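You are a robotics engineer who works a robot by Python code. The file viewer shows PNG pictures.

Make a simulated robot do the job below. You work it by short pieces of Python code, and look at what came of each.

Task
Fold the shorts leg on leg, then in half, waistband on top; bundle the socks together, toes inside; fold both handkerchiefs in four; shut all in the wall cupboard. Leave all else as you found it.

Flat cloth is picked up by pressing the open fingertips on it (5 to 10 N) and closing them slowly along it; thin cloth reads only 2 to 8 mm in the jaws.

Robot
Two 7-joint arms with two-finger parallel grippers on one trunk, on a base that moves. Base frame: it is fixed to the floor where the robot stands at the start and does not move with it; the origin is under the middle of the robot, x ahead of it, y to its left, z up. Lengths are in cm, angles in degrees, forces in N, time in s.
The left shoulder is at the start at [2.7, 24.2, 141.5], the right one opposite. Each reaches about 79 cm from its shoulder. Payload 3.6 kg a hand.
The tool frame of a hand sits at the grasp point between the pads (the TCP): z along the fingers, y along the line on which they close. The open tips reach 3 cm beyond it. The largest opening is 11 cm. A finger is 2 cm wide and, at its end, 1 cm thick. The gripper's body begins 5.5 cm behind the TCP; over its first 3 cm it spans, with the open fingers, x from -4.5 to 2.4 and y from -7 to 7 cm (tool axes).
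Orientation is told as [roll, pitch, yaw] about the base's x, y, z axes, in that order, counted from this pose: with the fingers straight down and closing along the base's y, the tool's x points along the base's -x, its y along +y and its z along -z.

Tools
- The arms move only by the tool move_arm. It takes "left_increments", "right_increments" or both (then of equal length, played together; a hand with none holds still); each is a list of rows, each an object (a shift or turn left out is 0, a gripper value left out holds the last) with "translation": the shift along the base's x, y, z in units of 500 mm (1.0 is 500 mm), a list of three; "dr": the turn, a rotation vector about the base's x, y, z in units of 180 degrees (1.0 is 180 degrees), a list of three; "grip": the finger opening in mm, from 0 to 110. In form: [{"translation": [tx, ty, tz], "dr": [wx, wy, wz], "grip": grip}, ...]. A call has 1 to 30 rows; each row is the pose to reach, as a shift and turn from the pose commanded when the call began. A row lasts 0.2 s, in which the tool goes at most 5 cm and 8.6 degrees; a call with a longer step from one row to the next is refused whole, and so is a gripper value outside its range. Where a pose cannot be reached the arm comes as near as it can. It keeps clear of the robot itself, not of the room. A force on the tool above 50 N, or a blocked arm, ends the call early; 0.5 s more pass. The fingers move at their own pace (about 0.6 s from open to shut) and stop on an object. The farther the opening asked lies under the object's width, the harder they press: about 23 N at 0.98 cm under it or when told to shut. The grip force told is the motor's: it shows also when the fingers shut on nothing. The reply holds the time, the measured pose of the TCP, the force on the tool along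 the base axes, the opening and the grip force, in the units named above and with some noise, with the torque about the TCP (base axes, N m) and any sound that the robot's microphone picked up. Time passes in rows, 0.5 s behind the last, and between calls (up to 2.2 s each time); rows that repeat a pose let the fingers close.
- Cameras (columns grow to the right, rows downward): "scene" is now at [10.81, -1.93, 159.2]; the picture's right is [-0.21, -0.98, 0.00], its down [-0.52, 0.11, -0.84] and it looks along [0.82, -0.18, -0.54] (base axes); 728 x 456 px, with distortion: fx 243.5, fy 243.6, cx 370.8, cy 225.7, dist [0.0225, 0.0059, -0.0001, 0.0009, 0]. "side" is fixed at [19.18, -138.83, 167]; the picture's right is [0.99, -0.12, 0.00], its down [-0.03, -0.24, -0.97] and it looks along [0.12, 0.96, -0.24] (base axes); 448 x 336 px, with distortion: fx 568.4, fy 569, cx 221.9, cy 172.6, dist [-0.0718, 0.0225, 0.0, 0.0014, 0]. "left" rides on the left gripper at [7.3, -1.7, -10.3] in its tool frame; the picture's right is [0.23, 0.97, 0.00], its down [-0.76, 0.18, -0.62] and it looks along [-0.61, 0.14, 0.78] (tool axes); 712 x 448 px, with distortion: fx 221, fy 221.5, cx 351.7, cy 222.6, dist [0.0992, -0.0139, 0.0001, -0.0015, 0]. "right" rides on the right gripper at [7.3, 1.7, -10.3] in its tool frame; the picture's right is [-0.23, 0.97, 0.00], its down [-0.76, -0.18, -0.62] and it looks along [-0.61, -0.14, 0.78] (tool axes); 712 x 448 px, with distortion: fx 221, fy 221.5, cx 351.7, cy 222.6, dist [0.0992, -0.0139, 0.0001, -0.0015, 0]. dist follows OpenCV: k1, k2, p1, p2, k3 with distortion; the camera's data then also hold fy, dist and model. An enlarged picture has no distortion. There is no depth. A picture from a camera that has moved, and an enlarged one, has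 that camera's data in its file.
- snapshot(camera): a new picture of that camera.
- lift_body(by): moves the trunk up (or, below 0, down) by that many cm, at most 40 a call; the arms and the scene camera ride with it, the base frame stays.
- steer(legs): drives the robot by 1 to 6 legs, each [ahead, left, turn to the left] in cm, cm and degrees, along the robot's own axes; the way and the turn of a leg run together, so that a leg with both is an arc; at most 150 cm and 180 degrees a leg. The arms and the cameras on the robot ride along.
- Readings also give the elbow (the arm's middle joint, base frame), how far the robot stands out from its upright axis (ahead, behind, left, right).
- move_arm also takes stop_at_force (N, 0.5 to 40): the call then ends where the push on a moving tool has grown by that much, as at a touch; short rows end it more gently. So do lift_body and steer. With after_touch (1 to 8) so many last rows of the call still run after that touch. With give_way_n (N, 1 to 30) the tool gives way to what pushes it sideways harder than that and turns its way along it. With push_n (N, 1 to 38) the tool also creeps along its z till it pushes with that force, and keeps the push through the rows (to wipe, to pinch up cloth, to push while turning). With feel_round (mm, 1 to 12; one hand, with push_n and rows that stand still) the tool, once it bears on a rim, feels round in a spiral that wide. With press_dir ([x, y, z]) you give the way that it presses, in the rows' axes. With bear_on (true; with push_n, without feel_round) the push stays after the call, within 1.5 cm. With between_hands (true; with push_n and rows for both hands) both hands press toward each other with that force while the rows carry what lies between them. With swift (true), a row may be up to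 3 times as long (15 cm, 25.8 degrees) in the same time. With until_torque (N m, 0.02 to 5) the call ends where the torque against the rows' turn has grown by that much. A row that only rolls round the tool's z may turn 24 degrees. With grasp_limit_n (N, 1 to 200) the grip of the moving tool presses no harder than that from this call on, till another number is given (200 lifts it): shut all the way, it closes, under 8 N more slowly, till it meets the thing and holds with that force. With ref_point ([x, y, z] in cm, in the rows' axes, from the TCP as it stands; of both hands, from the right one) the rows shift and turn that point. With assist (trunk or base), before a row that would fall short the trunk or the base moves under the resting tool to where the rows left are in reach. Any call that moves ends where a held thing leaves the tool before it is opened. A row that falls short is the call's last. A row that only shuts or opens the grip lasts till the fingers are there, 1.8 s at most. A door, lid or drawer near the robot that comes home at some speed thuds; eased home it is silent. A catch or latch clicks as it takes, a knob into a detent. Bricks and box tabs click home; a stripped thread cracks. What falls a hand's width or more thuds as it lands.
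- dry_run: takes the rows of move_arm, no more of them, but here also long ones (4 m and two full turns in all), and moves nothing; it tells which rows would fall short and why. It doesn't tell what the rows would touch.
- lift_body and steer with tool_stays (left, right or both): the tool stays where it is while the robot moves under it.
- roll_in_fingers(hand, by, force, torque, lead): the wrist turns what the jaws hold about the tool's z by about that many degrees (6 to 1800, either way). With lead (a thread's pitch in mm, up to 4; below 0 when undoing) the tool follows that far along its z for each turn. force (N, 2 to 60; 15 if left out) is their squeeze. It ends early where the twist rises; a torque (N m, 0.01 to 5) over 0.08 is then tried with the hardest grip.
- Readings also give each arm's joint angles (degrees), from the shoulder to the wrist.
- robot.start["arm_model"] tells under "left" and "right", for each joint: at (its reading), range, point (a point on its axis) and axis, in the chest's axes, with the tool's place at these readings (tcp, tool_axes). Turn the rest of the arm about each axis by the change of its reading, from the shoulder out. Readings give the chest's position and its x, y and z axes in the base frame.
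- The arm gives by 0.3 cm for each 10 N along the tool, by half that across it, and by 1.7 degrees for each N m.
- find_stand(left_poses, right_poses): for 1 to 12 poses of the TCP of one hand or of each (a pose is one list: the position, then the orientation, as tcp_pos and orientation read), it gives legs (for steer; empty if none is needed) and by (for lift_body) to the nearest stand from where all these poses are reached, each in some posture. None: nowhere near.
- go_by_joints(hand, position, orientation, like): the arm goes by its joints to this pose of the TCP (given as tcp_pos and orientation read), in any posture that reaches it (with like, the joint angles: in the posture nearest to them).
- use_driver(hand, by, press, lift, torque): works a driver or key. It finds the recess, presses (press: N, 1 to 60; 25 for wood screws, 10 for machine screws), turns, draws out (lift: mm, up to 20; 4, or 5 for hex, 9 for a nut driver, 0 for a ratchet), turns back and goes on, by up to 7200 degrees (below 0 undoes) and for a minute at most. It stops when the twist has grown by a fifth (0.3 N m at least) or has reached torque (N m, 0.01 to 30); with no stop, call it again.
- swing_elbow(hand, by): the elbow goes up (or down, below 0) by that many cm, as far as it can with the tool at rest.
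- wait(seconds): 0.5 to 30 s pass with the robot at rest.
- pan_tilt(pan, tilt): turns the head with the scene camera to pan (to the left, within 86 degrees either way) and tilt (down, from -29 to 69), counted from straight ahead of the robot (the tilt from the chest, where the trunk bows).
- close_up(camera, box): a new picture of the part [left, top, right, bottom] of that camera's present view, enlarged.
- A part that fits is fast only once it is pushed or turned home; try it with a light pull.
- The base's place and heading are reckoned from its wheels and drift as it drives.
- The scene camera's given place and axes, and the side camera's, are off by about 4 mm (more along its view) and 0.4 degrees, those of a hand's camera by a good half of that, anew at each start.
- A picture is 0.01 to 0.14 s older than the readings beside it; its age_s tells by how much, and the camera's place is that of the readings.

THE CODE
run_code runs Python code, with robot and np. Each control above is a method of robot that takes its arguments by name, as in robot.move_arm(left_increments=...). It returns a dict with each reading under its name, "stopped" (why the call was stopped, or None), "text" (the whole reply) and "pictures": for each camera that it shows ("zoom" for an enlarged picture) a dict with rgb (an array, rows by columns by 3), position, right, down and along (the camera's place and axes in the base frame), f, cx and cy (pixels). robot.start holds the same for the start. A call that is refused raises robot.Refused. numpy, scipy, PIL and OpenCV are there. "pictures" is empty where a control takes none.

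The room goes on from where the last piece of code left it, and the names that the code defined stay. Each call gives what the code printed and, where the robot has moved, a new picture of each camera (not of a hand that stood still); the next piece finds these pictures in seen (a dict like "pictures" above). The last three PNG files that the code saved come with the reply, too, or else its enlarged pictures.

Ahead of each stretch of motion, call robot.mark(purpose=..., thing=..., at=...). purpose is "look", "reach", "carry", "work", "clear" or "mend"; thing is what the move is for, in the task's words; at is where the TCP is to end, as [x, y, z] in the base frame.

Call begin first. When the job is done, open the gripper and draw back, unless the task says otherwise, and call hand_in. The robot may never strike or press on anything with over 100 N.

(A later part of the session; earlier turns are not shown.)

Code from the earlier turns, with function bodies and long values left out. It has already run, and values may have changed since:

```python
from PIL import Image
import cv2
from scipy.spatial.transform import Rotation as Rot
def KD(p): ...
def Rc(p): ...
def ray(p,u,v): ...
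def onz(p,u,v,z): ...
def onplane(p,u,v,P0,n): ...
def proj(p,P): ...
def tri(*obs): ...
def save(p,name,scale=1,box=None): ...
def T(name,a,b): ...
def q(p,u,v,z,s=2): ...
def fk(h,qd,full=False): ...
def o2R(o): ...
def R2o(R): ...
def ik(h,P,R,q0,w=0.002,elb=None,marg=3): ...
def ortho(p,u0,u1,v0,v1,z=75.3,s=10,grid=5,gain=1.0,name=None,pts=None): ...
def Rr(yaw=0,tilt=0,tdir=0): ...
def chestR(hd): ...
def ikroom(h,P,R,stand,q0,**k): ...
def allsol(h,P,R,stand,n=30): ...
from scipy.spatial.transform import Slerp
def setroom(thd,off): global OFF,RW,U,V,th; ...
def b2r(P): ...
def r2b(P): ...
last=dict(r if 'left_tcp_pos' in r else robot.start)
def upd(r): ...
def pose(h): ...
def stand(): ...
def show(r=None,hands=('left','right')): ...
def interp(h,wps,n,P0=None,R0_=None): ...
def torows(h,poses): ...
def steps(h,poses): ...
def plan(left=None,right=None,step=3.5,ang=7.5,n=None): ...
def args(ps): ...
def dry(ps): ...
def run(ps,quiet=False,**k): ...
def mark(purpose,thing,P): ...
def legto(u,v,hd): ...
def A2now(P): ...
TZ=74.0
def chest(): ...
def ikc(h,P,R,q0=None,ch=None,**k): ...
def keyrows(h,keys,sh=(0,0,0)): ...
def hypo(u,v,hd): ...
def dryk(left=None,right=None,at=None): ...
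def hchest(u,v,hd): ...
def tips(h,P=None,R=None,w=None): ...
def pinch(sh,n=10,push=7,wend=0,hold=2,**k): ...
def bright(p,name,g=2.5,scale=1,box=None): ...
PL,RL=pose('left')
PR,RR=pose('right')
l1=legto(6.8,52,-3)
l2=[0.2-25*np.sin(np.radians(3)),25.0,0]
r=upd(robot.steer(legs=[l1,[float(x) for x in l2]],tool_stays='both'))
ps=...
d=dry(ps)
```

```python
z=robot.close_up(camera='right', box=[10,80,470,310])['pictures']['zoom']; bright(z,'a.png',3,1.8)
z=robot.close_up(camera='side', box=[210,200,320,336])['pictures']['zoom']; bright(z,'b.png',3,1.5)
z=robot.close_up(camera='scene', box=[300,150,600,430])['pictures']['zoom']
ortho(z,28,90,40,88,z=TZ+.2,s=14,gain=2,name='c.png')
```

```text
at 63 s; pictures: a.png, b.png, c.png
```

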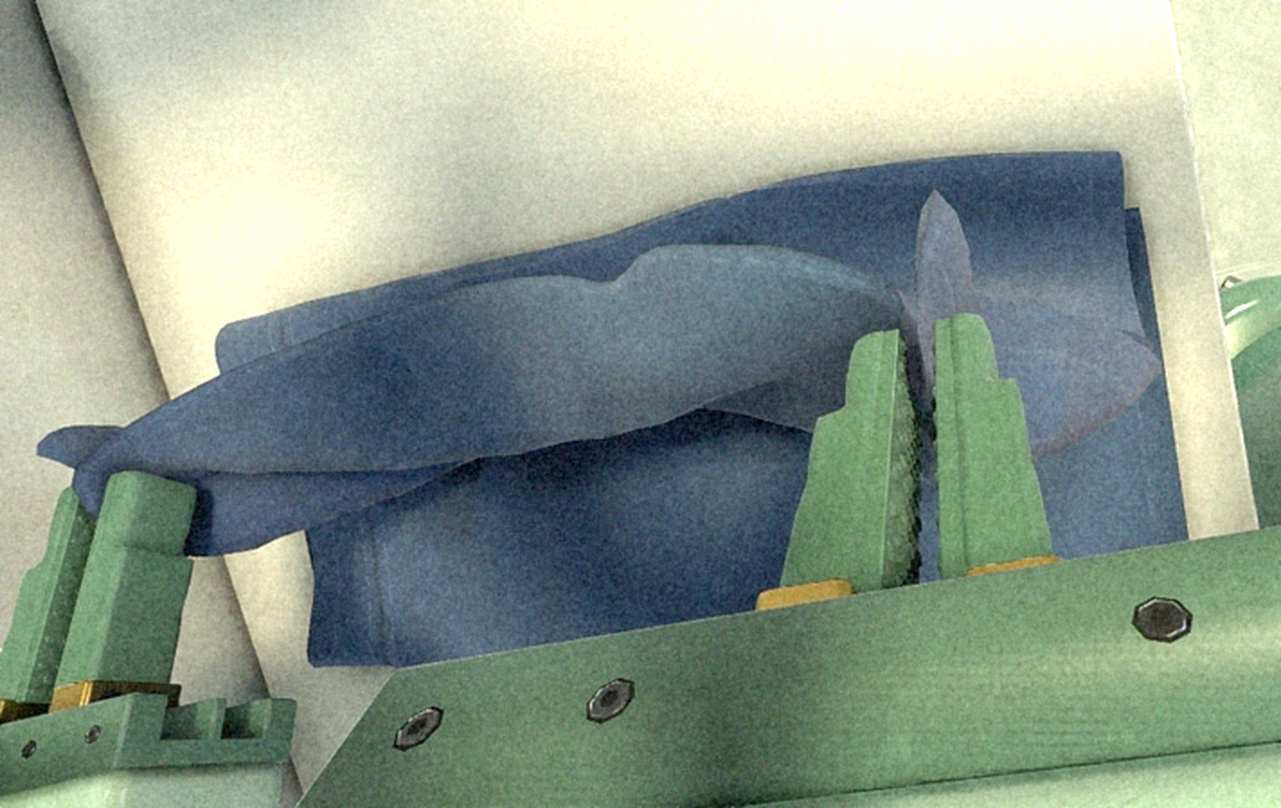

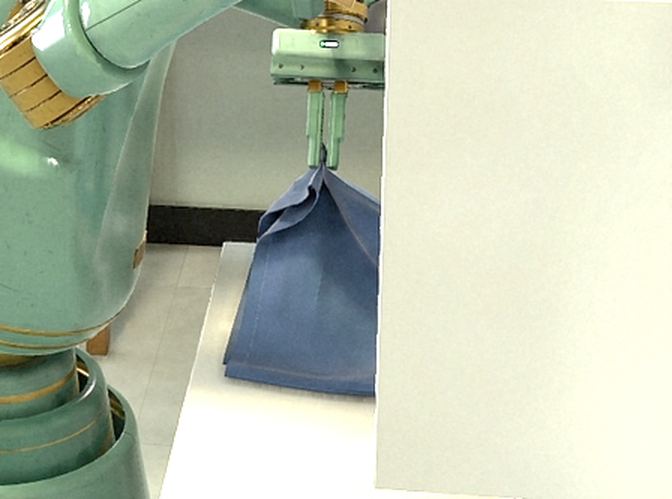

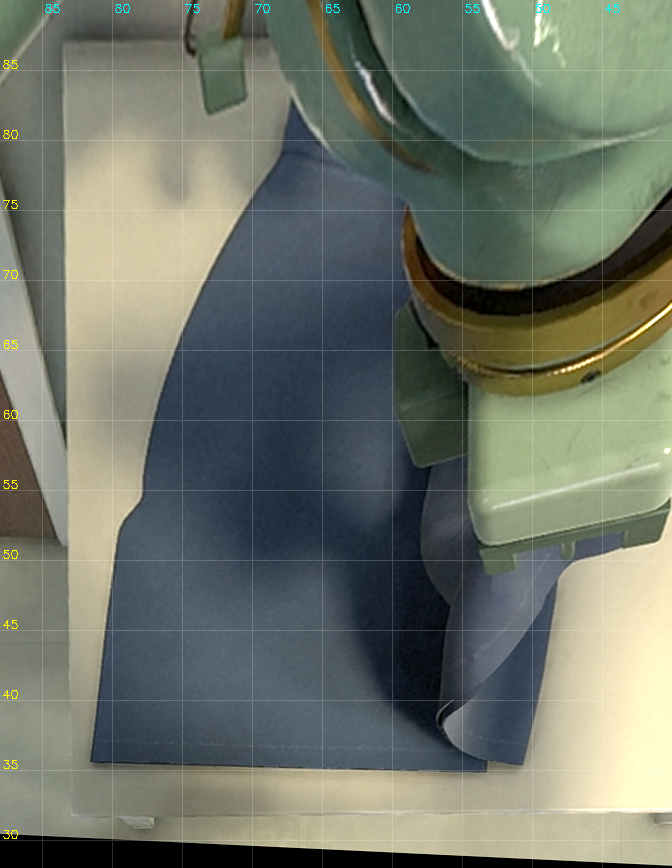

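```python
mark('work','shorts',[74.2,68.3,81])
ps=plan(left=[(.5,[74,65,85.5],Rr(-95,63,-92)),(1,[74.3,68.3,81],Rr(-100,60,-98))],right=[(1,[44,69.5,89],Rr(90,33,-90))],step=2,ang=6)
d=dry(ps)
if 'every row' in d['text']: 
    run(ps)
    z=robot.close_up(camera='right', box=[10,60,470,310])['pictures']['zoom']; bright(z,'a.png',3,1.8)
```

```text
DRY 7 every row is in reach
  > left joints allow a turn about the tool's z of: [110.0, -240.0]
  > right joints allow a turn about the tool's z of: [160.0, -240.0]
left P [74.32 68.37 80.9 ] z [-0.12 -0.86 -0.5 ] y [ 0.99 -0.16  0.03] w 0.88 gf 20.9 F [ 0.33 -0.95  0.4 ] 
   q [85.7, -4.6, -49.7, 23.4, 129.6, -86.8, -62.6] elb [49.79 94.88 94.98]
right P [43.98 69.57 89.03] z [-0.   -0.54 -0.84] y [-1. -0.  0.] w 0.59 gf 10.8 F [ 0.12 -0.49 -0.9 ] 
   q [133.9, 0.1, -110.2, 114.6, 153.8, -115.8, 49.3] elb [ 46.73  53.98 117.69]
stand [  6.95  77.45  -2.6  105.09] t 64.8
at 65 s; pictures: scene, right, left, side, a.png
```

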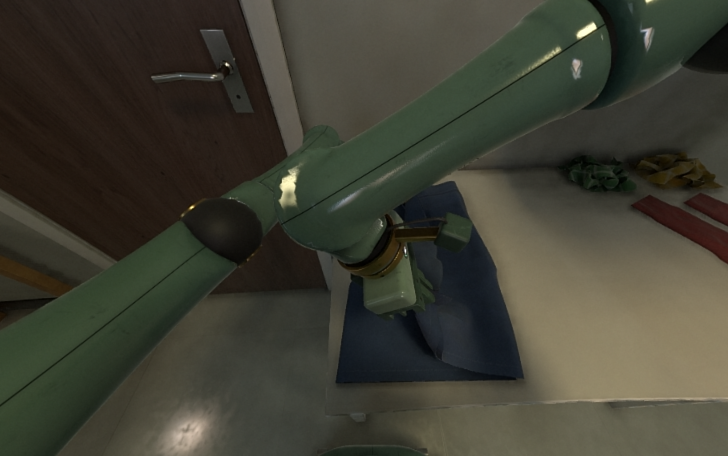

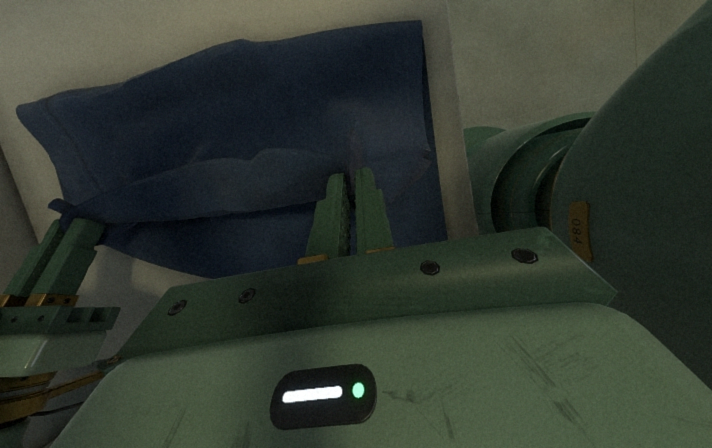

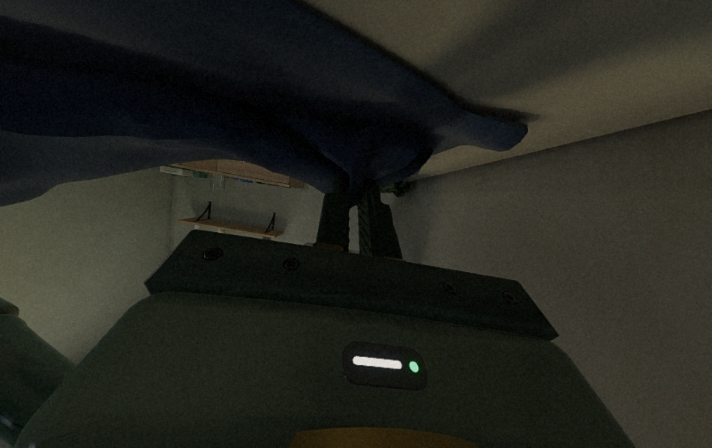

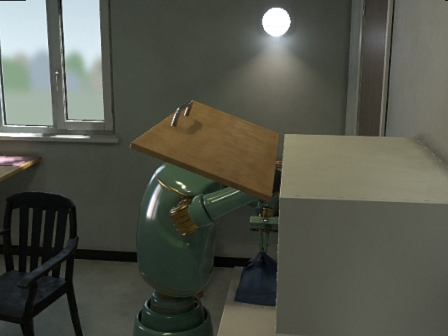

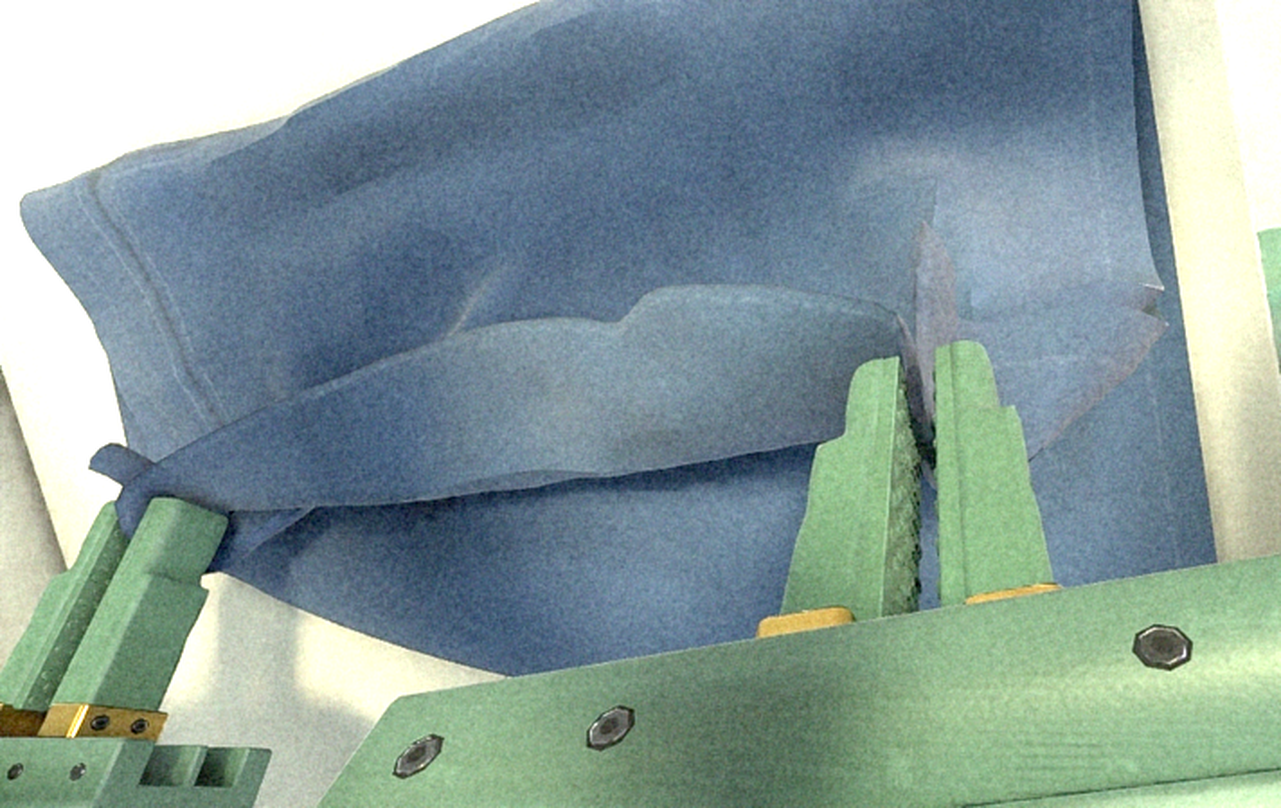

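```python
mark('clear','shorts',[69,80,88])
PL,RL=pose('left')
ps=plan(left=[(.25,PL+[1.0,0.3,0],RL,45),(.55,[75,73.5,82.5],Rr(-100,55,-98),60),(1,[69,80,88],Rr(-95,45,-90),60)],n=12)
d=dry(ps)
if 'every row' in d['text']: 
    run(ps)
    z=robot.close_up(camera='right', box=[10,60,470,310])['pictures']['zoom']; bright(z,'a.png',3,1.8)
```

```text
DRY 12 left hand would fall short: row 2, 3, 4 (row 2: the arm is stretched; short by 0.3 cm and 0.0 degrees; another posture of the arm reaches the last pose; with assist the robot looks for a place from which the rows are in reach)
at 65 s; pictures: scene, side
```

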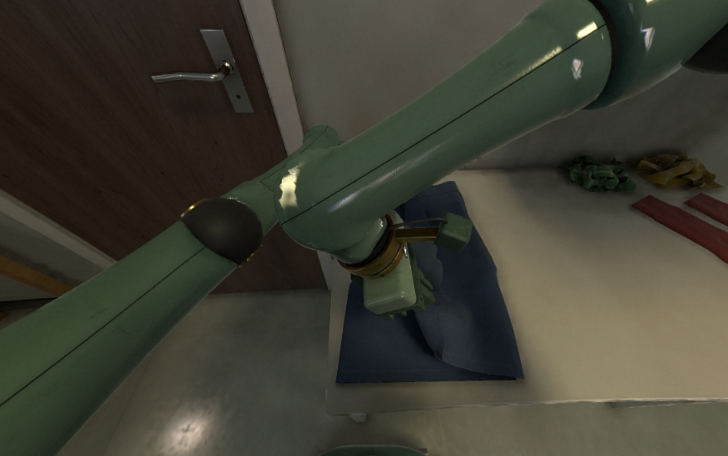

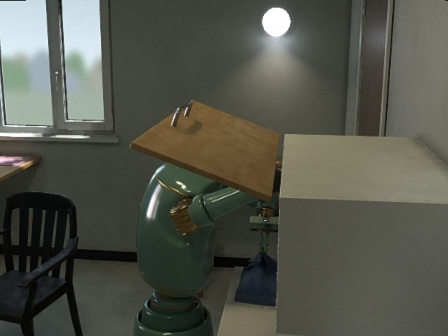

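```python
ps=plan(left=[(.25,PL+[0.7,0.4,0],Rr(-95,60,-93),45),(.55,[75,73.5,82.5],Rr(-95,55,-92),60),(1,[69,80,88],Rr(-95,45,-90),60)],n=12)
d=dry(ps)
if 'every row' in d['text']: 
    run(ps)
    z=robot.close_up(camera='right', box=[10,60,470,310])['pictures']['zoom']; bright(z,'a.png',3,1.8)
```

```text
DRY 12 every row is in reach
  > left joints allow a turn about the tool's z of: [160.0, -230.0]
left P [69.   80.01 88.1 ] z [-0.   -0.7  -0.71] y [ 1.   -0.06  0.06] w 6.05 gf 0.2 F [ 0.31 -0.44  0.4 ] 
   q [85.8, 29.2, -61.2, 82.4, 122.5, -83.7, -24.1] elb [ 48.25 112.71  95.51]
stand [  6.95  77.45  -2.6  105.1 ] t 68.1
at 68 s; pictures: scene, left, side, a.png
```

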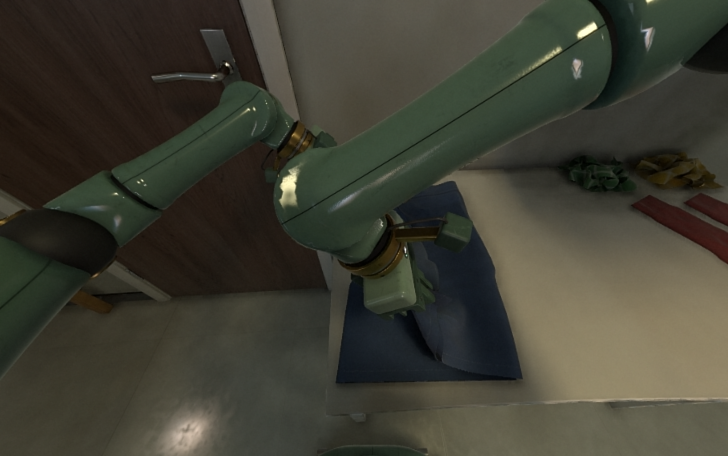

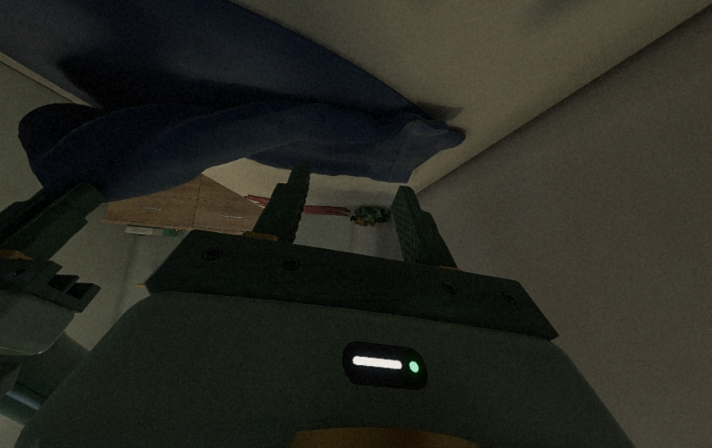

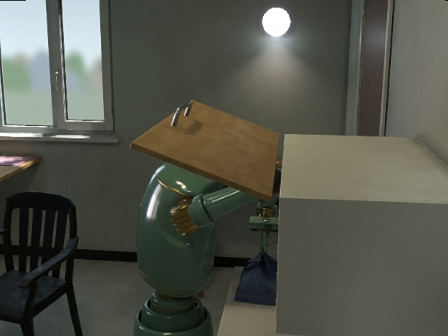

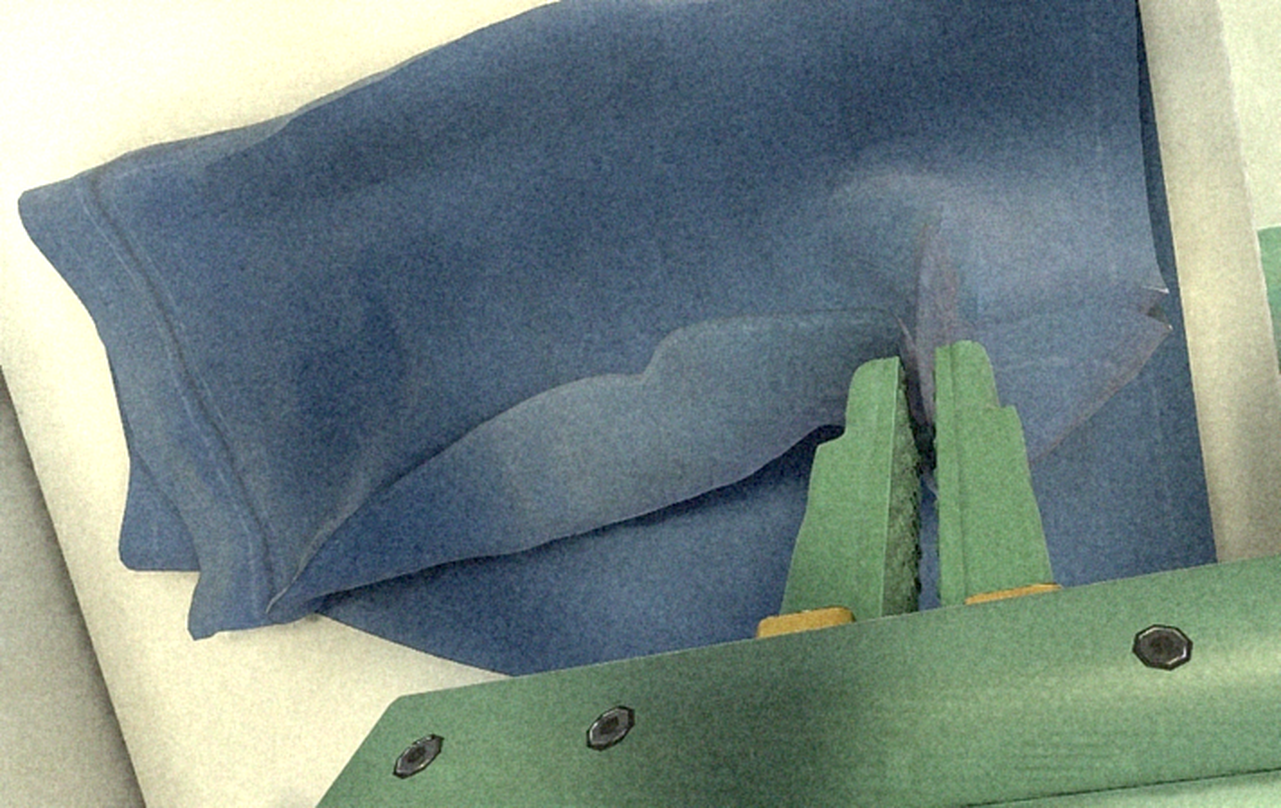

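```python
mark('work','shorts',[44,76.5,80.5])
ps=plan(right=[(.5,[44,74,85.5],Rr(88,36,-90)),(1,[44,76.8,80.5],Rr(87,38,-92))],step=2,ang=6)
d=dry(ps)
if 'every row' in d['text']: 
    run(ps)
    z=robot.close_up(camera='right', box=[10,0,500,310])['pictures']['zoom']; bright(z,'a.png',3,1.8)
```

```text
DRY 7 every row is in reach
  > right joints allow a turn about the tool's z of: [130.0, -260.0]
right P [43.94 76.83 80.55] z [-0.02 -0.62 -0.78] y [-1.    0.04 -0.01] w 0.59 gf 10.8 F [ 0.16 -0.68  0.1 ] 
   q [120.3, -18.3, -116.6, 94.1, 151.6, -118.8, 54.0] elb [ 47.27  63.6  109.79]
stand [  6.95  77.45  -2.6  105.04] t 70.0
at 70 s; pictures: scene, right, side, a.png
```

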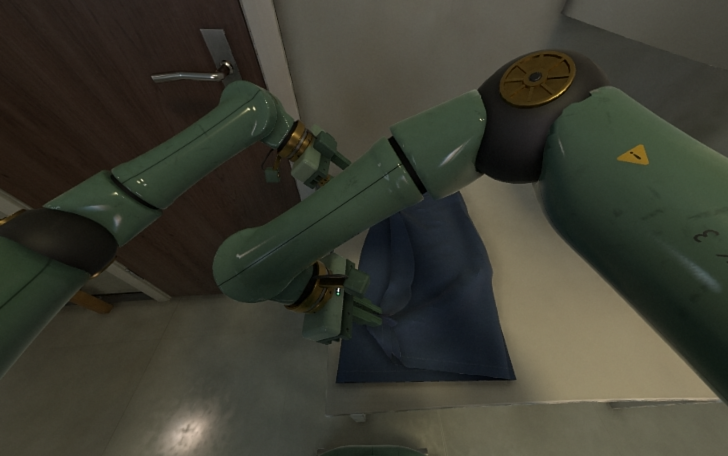

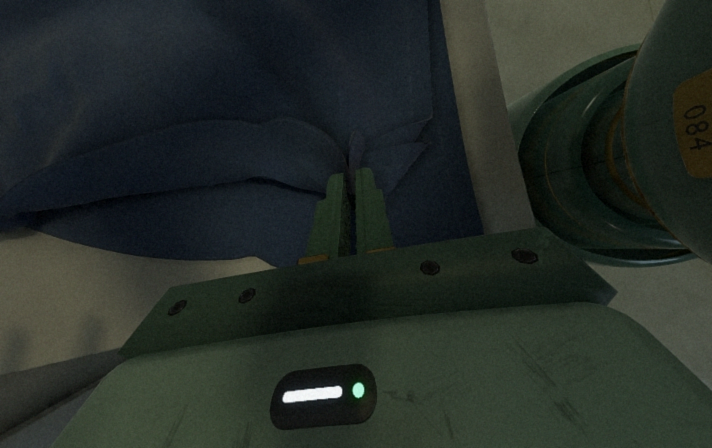

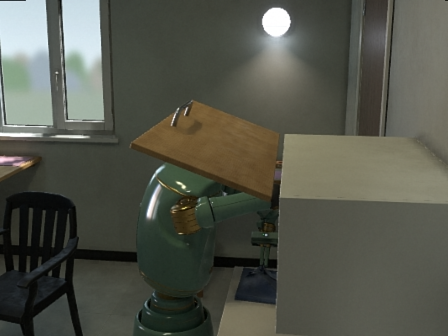

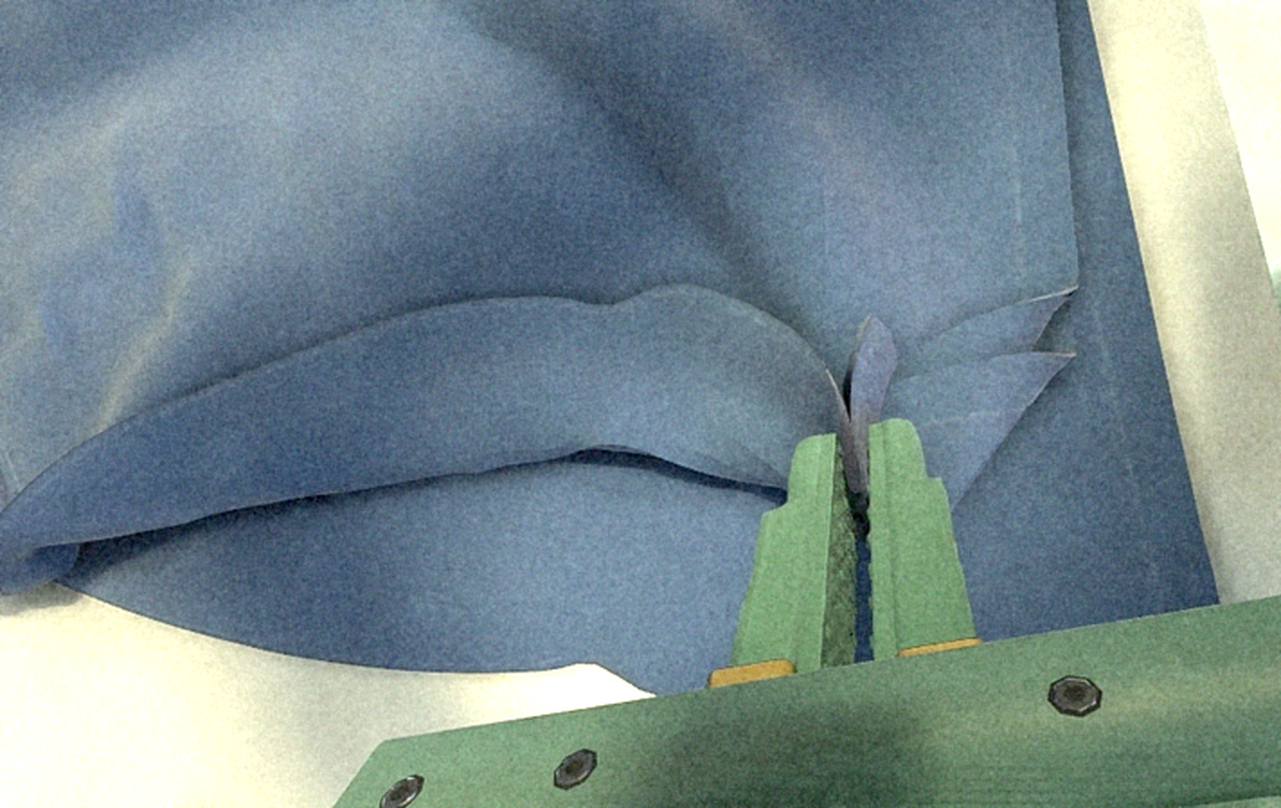

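```python
mark('clear','shorts',[42,76,91])
PR,RR=pose('right')
ps=plan(right=[(.15,[42.5,76.8,80.5],RR),(.4,[40.8,77,80.7],RR,60),(.65,[41,79.5,84.5],Rr(87,30,-92),60),(1,[43,77,91],Rr(88,15,-92),60)],n=13)
d=dry(ps)
if 'every row' in d['text']: 
    run(ps)
    z=robot.close_up(camera='right', box=[10,0,500,310])['pictures']['zoom']; bright(z,'a.png',3,1.8)
```

```text
DRY 13 every row is in reach
  > right joints allow a turn about the tool's z of: [160.0, -260.0]
right P [43.05 76.99 90.91] z [-0.01 -0.26 -0.97] y [-1.    0.04 -0.  ] w 5.98 gf 0.0 F [ 0.05 -0.19 -0.1 ] 
   q [127.7, 0.5, -96.7, 111.6, 147.6, -111.1, 53.2] elb [ 47.89  53.87 115.11]
stand [  6.95  77.45  -2.6  104.99] t 73.0
at 73 s; pictures: scene, right, side, a.png
```

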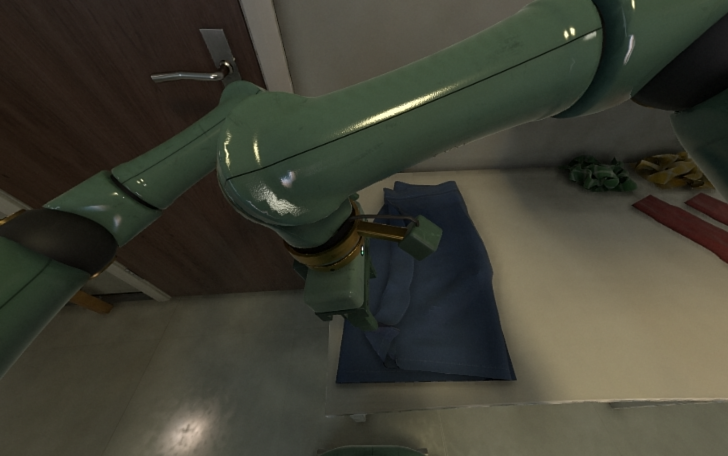

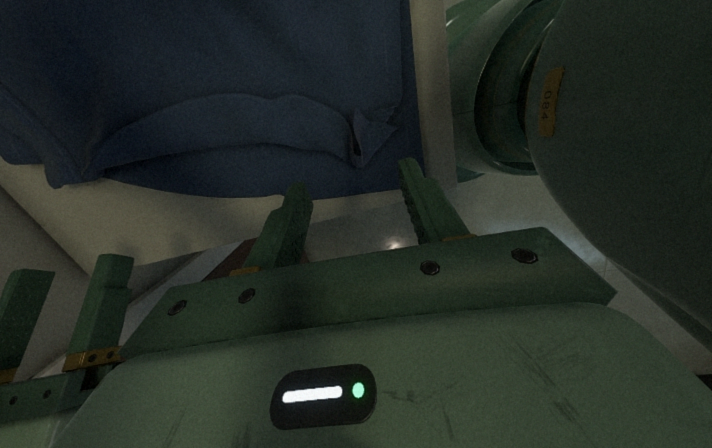

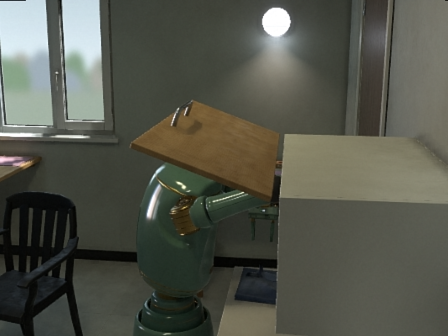

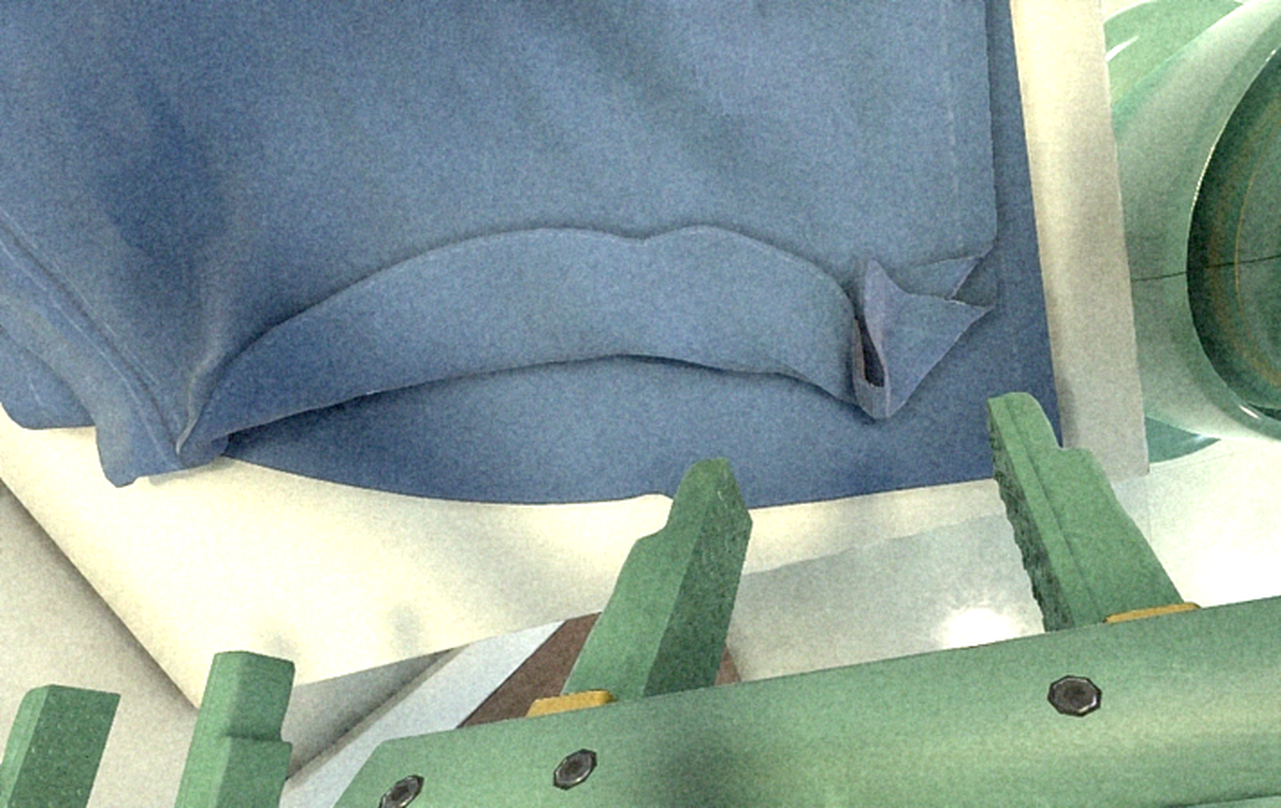

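```python
zr=robot.close_up(camera='right', box=[300,80,440,190])['pictures']['zoom']; bright(zr,'a.png',3.2,1.5)
zs=robot.close_up(camera='scene', box=[325,295,445,395])['pictures']['zoom']; bright(zs,'b.png',3.2,1.5)
zl=robot.close_up(camera='left', box=[0,30,240,200])['pictures']['zoom']; bright(zl,'c.png',3.5,1.5)
print(zr['rgb'].shape,zs['rgb'].shape,zl['rgb'].shape)
```

```text
(449, 712, 3) (453, 728, 3) (449, 712, 3)
at 73 s; pictures: a.png, b.png, c.png
```

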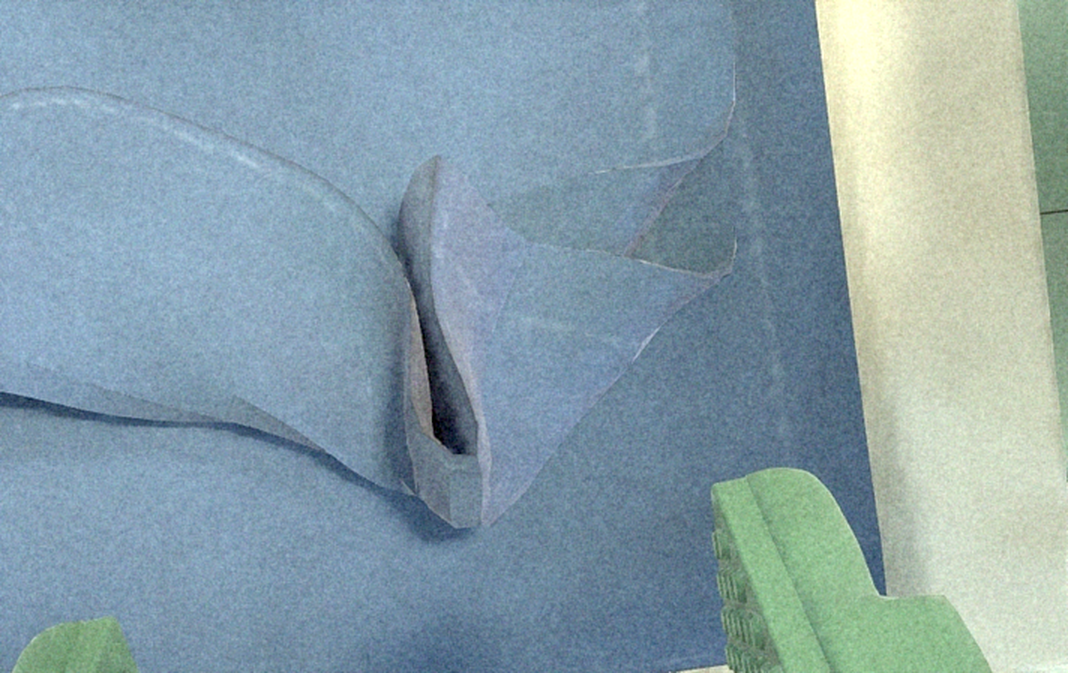

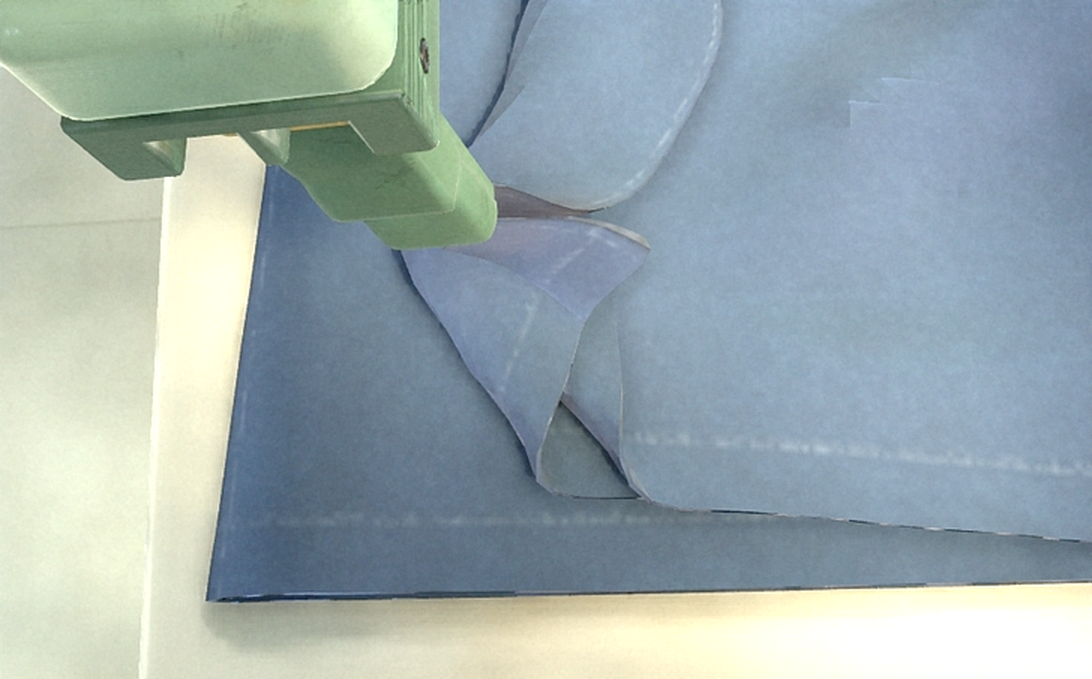

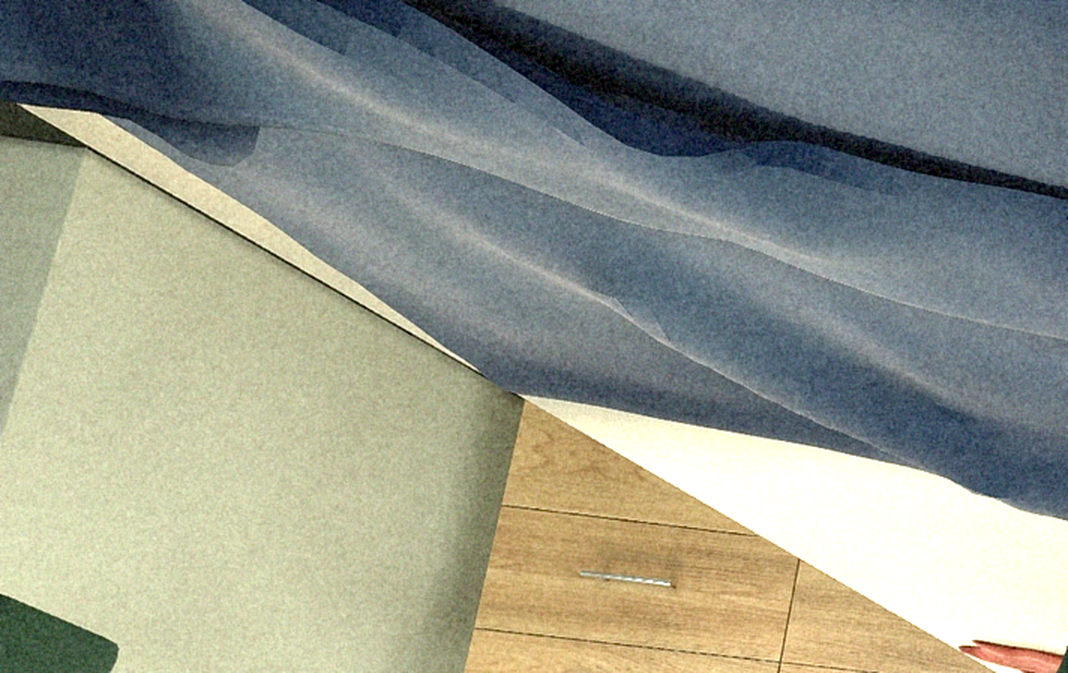

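```python
def T2(name,*o,s=1.5):
    X,e=tri(*[(p,(u+.5)/s-.5,(v+.5)/s-.5) for p,u,v in o]); print(name,b2r(X),e); return b2r(X)
T2('corner',(zr,438,156),(zs,650,247))
T2('corner3',(zr,438,156),(zs,650,247),(zl,258,130))
T2('corner rl',(zr,438,156),(zl,258,130))
T2('kink',(zr,525,243),(zs,585,320))
T2('hem1',(zr,731,271),(zs,540,487))
T2('hem2',(zr,700,157),(zs,640,495))
T2('apexbase',(zr,485,524),(zs,403,255))
T2('fin top',(zr,440,300),(zs,545,217),(zl,215,162))
print(q(zs,207,601,74.2,1.5), [q(zr,u,v,78,1.5) for u,v in [(460,455),(470,525)]])
p=robot.snapshot(camera='right')['pictures']['right']
ortho(p,30,88,52,86,z=75.3,s=16,gain=2.8,name='a.png',grid=2)
```

```text
corner [42.01 70.98 76.91] [0.1, 0.1]
corner3 [42.21 70.81 76.15] [0.26, 0.03, 0.23]
corner rl [42.21 70.83 76.15] [0.24, 0.24]
kink [40.91 72.58 75.14] [0.13, 0.13]
hem1 [37.44 73.97 74.76] [0.15, 0.15]
hem2 [37.43 71.76 73.58] [0.39, 0.39]
apexbase [42.7  77.06 75.3 ] [0.23, 0.23]
fin top [42.83 72.89 77.82] [0.42, 0.6, 1.0]
[35.57 81.55 74.2 ] [array([42.79, 75.6 , 78.  ]), array([42.91, 76.77, 78.  ])]
at 73 s; pictures: a.png
```

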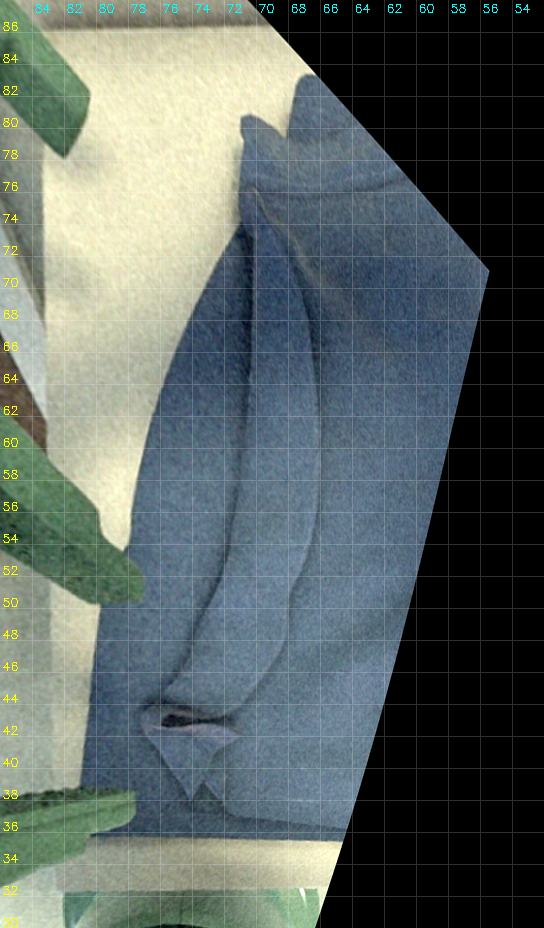

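```python
Rg=Rr(-98,15,82)
tipg=np.array([42.3,71.7,75.4]); Pg=tipg-3*Rg[:,2]
ps=plan(right=[(.45,[52,60,92],Rr(130,8,0),60),(1,[68,52,88],Rr(180,28,0),70)],
        left=[(.5,[58,82,89],Rr(-95,20,-90),45),(1,Pg+[0,0,4.5],Rg,32)])
d=dry(ps)
f=lambda tip,R:(np.array(tip)-3*R[:,2],R)
K=[(Pg,Rg),f([40,72,82],Rr(-98,15,-90)),f([37,73,89],Rr(-95,55,-85)),f([35.5,77,85],Rr(-90,80,-80)),f([35.3,80.5,78],Rr(-90,85,-80))]
qq=np.array(last['left_joint angles'])
for P,R in K:
    qq,e,pts=ikc('left',P,R,qq);print(np.round(P),qq.round(),round(e,1),'elb',pts[3].round(),'wr',pts[5].round())
dryk([(Pg+[0,0,4],Rg)]+K,[([68,52,88],Rr(180,28,0))]*6)
```

```text
DRY 16 every row is in reach
[42. 71. 78.] [ 115.  -10. -110.  105.  127.  -99.   47.] 0.0 elb [ 50.  91. 107.] wr [42. 66. 97.]
[40. 73. 85.] [109.  14. -94. 131. 107. -87.  49.] 0.0 elb [ 52. 104. 105.] wr [ 40.  78. 103.]
[37. 75. 91.] [ 141.   23. -130.  141.    2.  -15.  102.] 6.7 elb [ 47. 110. 119.] wr [ 42.  88. 101.]
[35. 80. 86.] [ 45.  60. -81. 141. -41.  -1.  67.] 5.4 elb [ 31. 126.  89.] wr [35. 98. 84.]
[35. 83. 78.] [  8.  63. -53. 138. -36.  13.  42.] 0.0 elb [ 21. 128.  88.] wr [ 31. 102.  80.]
None left hand would fall short: row 4, 5, 6 (row 4: joint 4 at its end (1 is at the shoulder); short by 4.1 cm and 22.0 degrees; another posture of the arm reaches the last pose; with assist the robot looks for a place from which the rows are in reach)
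at 73 s; pictures: scene, side
```

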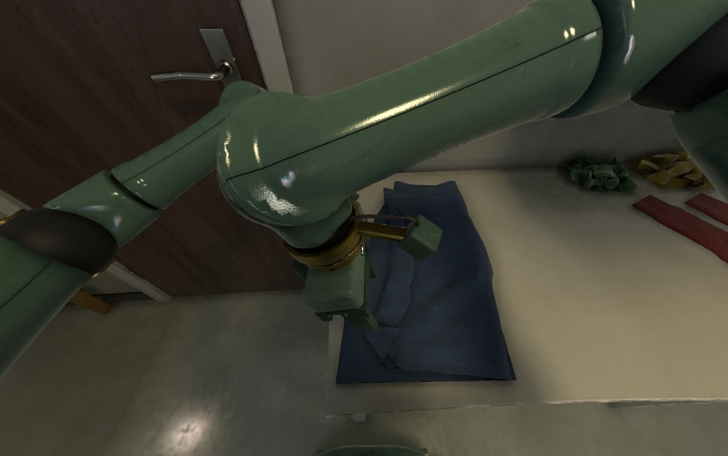

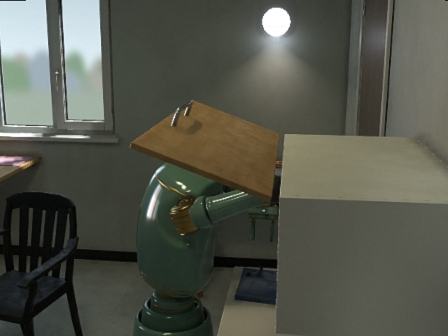

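```python
def Rzy(z,y):
    z=np.array(z,float);z/=np.linalg.norm(z);y=np.array(y,float);y-=z*(y@z);y/=np.linalg.norm(y);return np.array([np.cross(y,z),y,z]).T
Rend=Rzy([-.55,-.72,-.42],[.25,-.4,.9])
sl=Slerp([0,1],Rot.from_matrix([Rg,Rend])); S=lambda t: sl([t]).as_matrix()[0]
print(np.degrees(Rot.from_matrix(Rend@Rg.T).magnitude()))
K=[(Pg,Rg),f([40.5,72,81],S(.25)),f([37.5,73.5,87],S(.6)),f([35.5,76,86],S(.9)),f([35,79,82],S(1)),f([35.3,80.5,78],S(1))]
qq=np.array(last['left_joint angles'])
for P,R in K:
    qq,e,pts=ikc('left',P,R,qq);print(np.round(P),qq.round(),round(e,1),'elb',pts[3].round(),'wr',pts[5].round())
t=dryk([(Pg+[0,0,4],Rg)]+K,[([68,52,88],Rr(180,28,0))]*7)
if 'every row' in t:
    mark('mend','shorts',Pg+[0,0,4.5]); run(ps)
```

```text
118.86636639970526
[42. 71. 78.] [ 115.  -10. -110.  105.  127.  -99.   47.] 0.0 elb [ 50.  91. 107.] wr [42. 66. 97.]
[40. 72. 84.] [111.   7. -96. 127. 112. -95.  33.] 0.0 elb [ 52. 100. 106.] wr [ 39.  75. 103.]
[38. 75. 89.] [ 92.  29. -75. 141. 106. -83. -13.] 0.7 elb [ 49. 112.  98.] wr [ 41.  86. 105.]
[37. 78. 88.] [ 62.  41. -58. 138. 121. -75. -74.] 0.0 elb [ 40. 119.  88.] wr [45. 92. 98.]
[37. 81. 83.] [  50.   45.  -54.  131.  132.  -80. -101.] 0.0 elb [ 36. 121.  85.] wr [47. 95. 91.]
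[37. 83. 79.] [  44.   47.  -54.  127.  132.  -81. -109.] 0.0 elb [ 34. 122.  85.] wr [47. 96. 87.]
None every row is in reach
  > left joints allow a turn about the tool's z of: [260.0, -160.0]
  > right joints allow a turn about the tool's z of: [260.0, -70.0]
left P [42.17 70.86 82.87] z [ 0.04  0.26 -0.97] y [ 0.99 -0.14  0.  ] w 3.33 gf 0.0 F [0.29 0.48 0.  ] 
   q [116.3, -8.0, -102.4, 106.0, 134.0, -108.2, 51.0] elb [ 50.49  92.35 108.71]
right P [67.99 51.95 88.02] z [ 0.46 -0.   -0.89] y [-0. -1.  0.] w 7.0 gf 0.1 F [-0.26  0.24 -0.2 ] 
   q [76.0, 39.3, -47.0, 106.1, 90.9, -120.3, -94.5] elb [40.35 33.53 93.  ]
stand [  6.95  77.45  -2.6  105.06] t 76.7
at 77 s; pictures: scene, right, left, side
```

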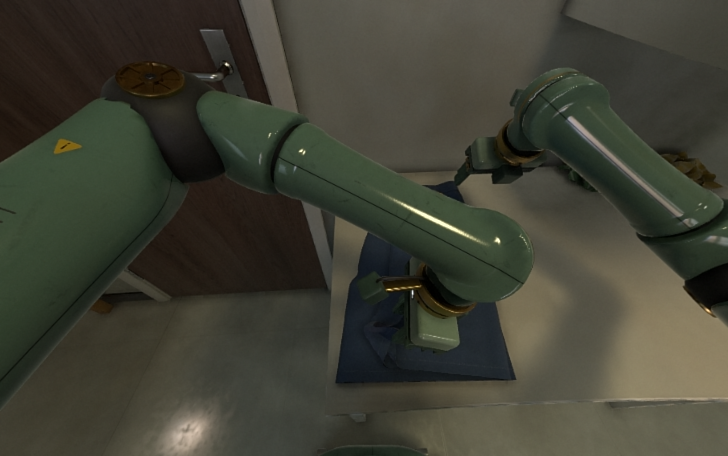

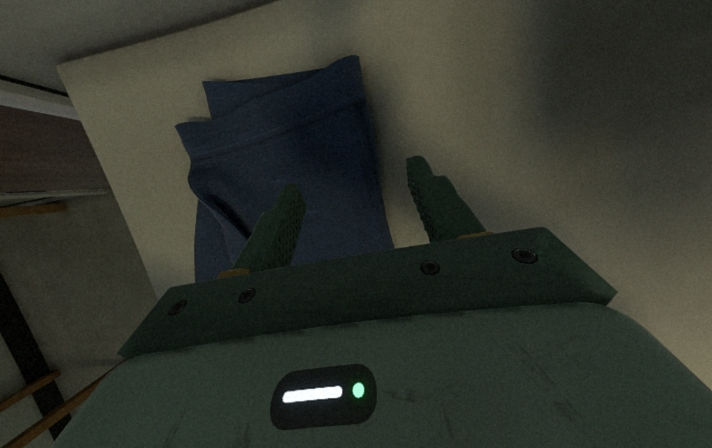

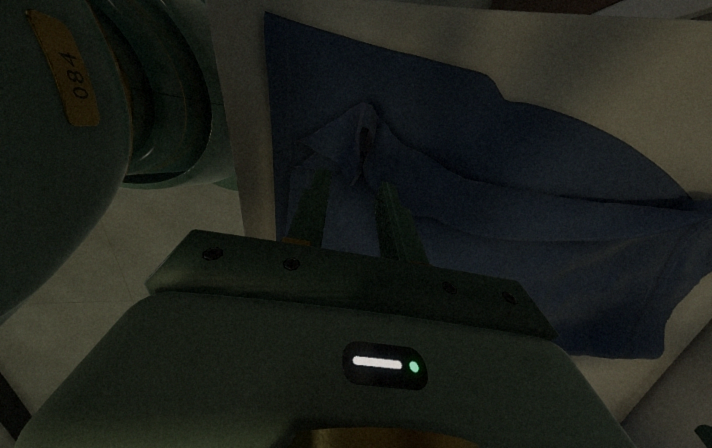

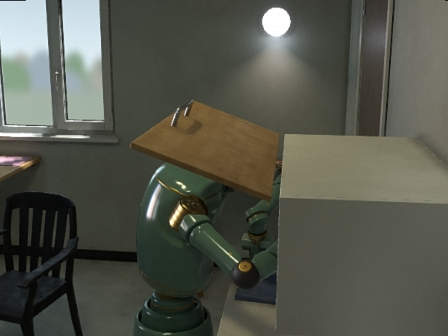

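```python
zl2=robot.close_up(camera='left', box=[290,90,430,200])['pictures']['zoom']
def overlay(p,name,pts,g=4,s=1.5):
    im=np.asarray(p['rgb']).astype(float)/255; im=(255*np.clip(im*g,0,1)**.8).astype(np.uint8)
    im=cv2.resize(im,None,fx=s,fy=s,interpolation=cv2.INTER_CUBIC)
    for i,uv in enumerate(proj(p,r2b(np.array(pts)))):
        c=(int((uv[0]+.5)*s),int((uv[1]+.5)*s)); cv2.circle(im,c,4,(255,0,255),1); cv2.putText(im,str(i),(c[0]+5,c[1]-4),0,.45,(255,255,0),1)
    Image.fromarray(im).save(name)
overlay(zl2,'a.png',[[42.05,70.95,76.7],[40.91,72.58,75.14],[42.7,77.06,75.3],[42.83,72.89,77.82]]+tips('left',Pg,Rg,0),g=5)
ortho(seen['right'],60,90,42,80,z=74.8,s=20,gain=2.8,name='b.png',grid=2)
```

```text
at 77 s; pictures: a.png, b.png
```

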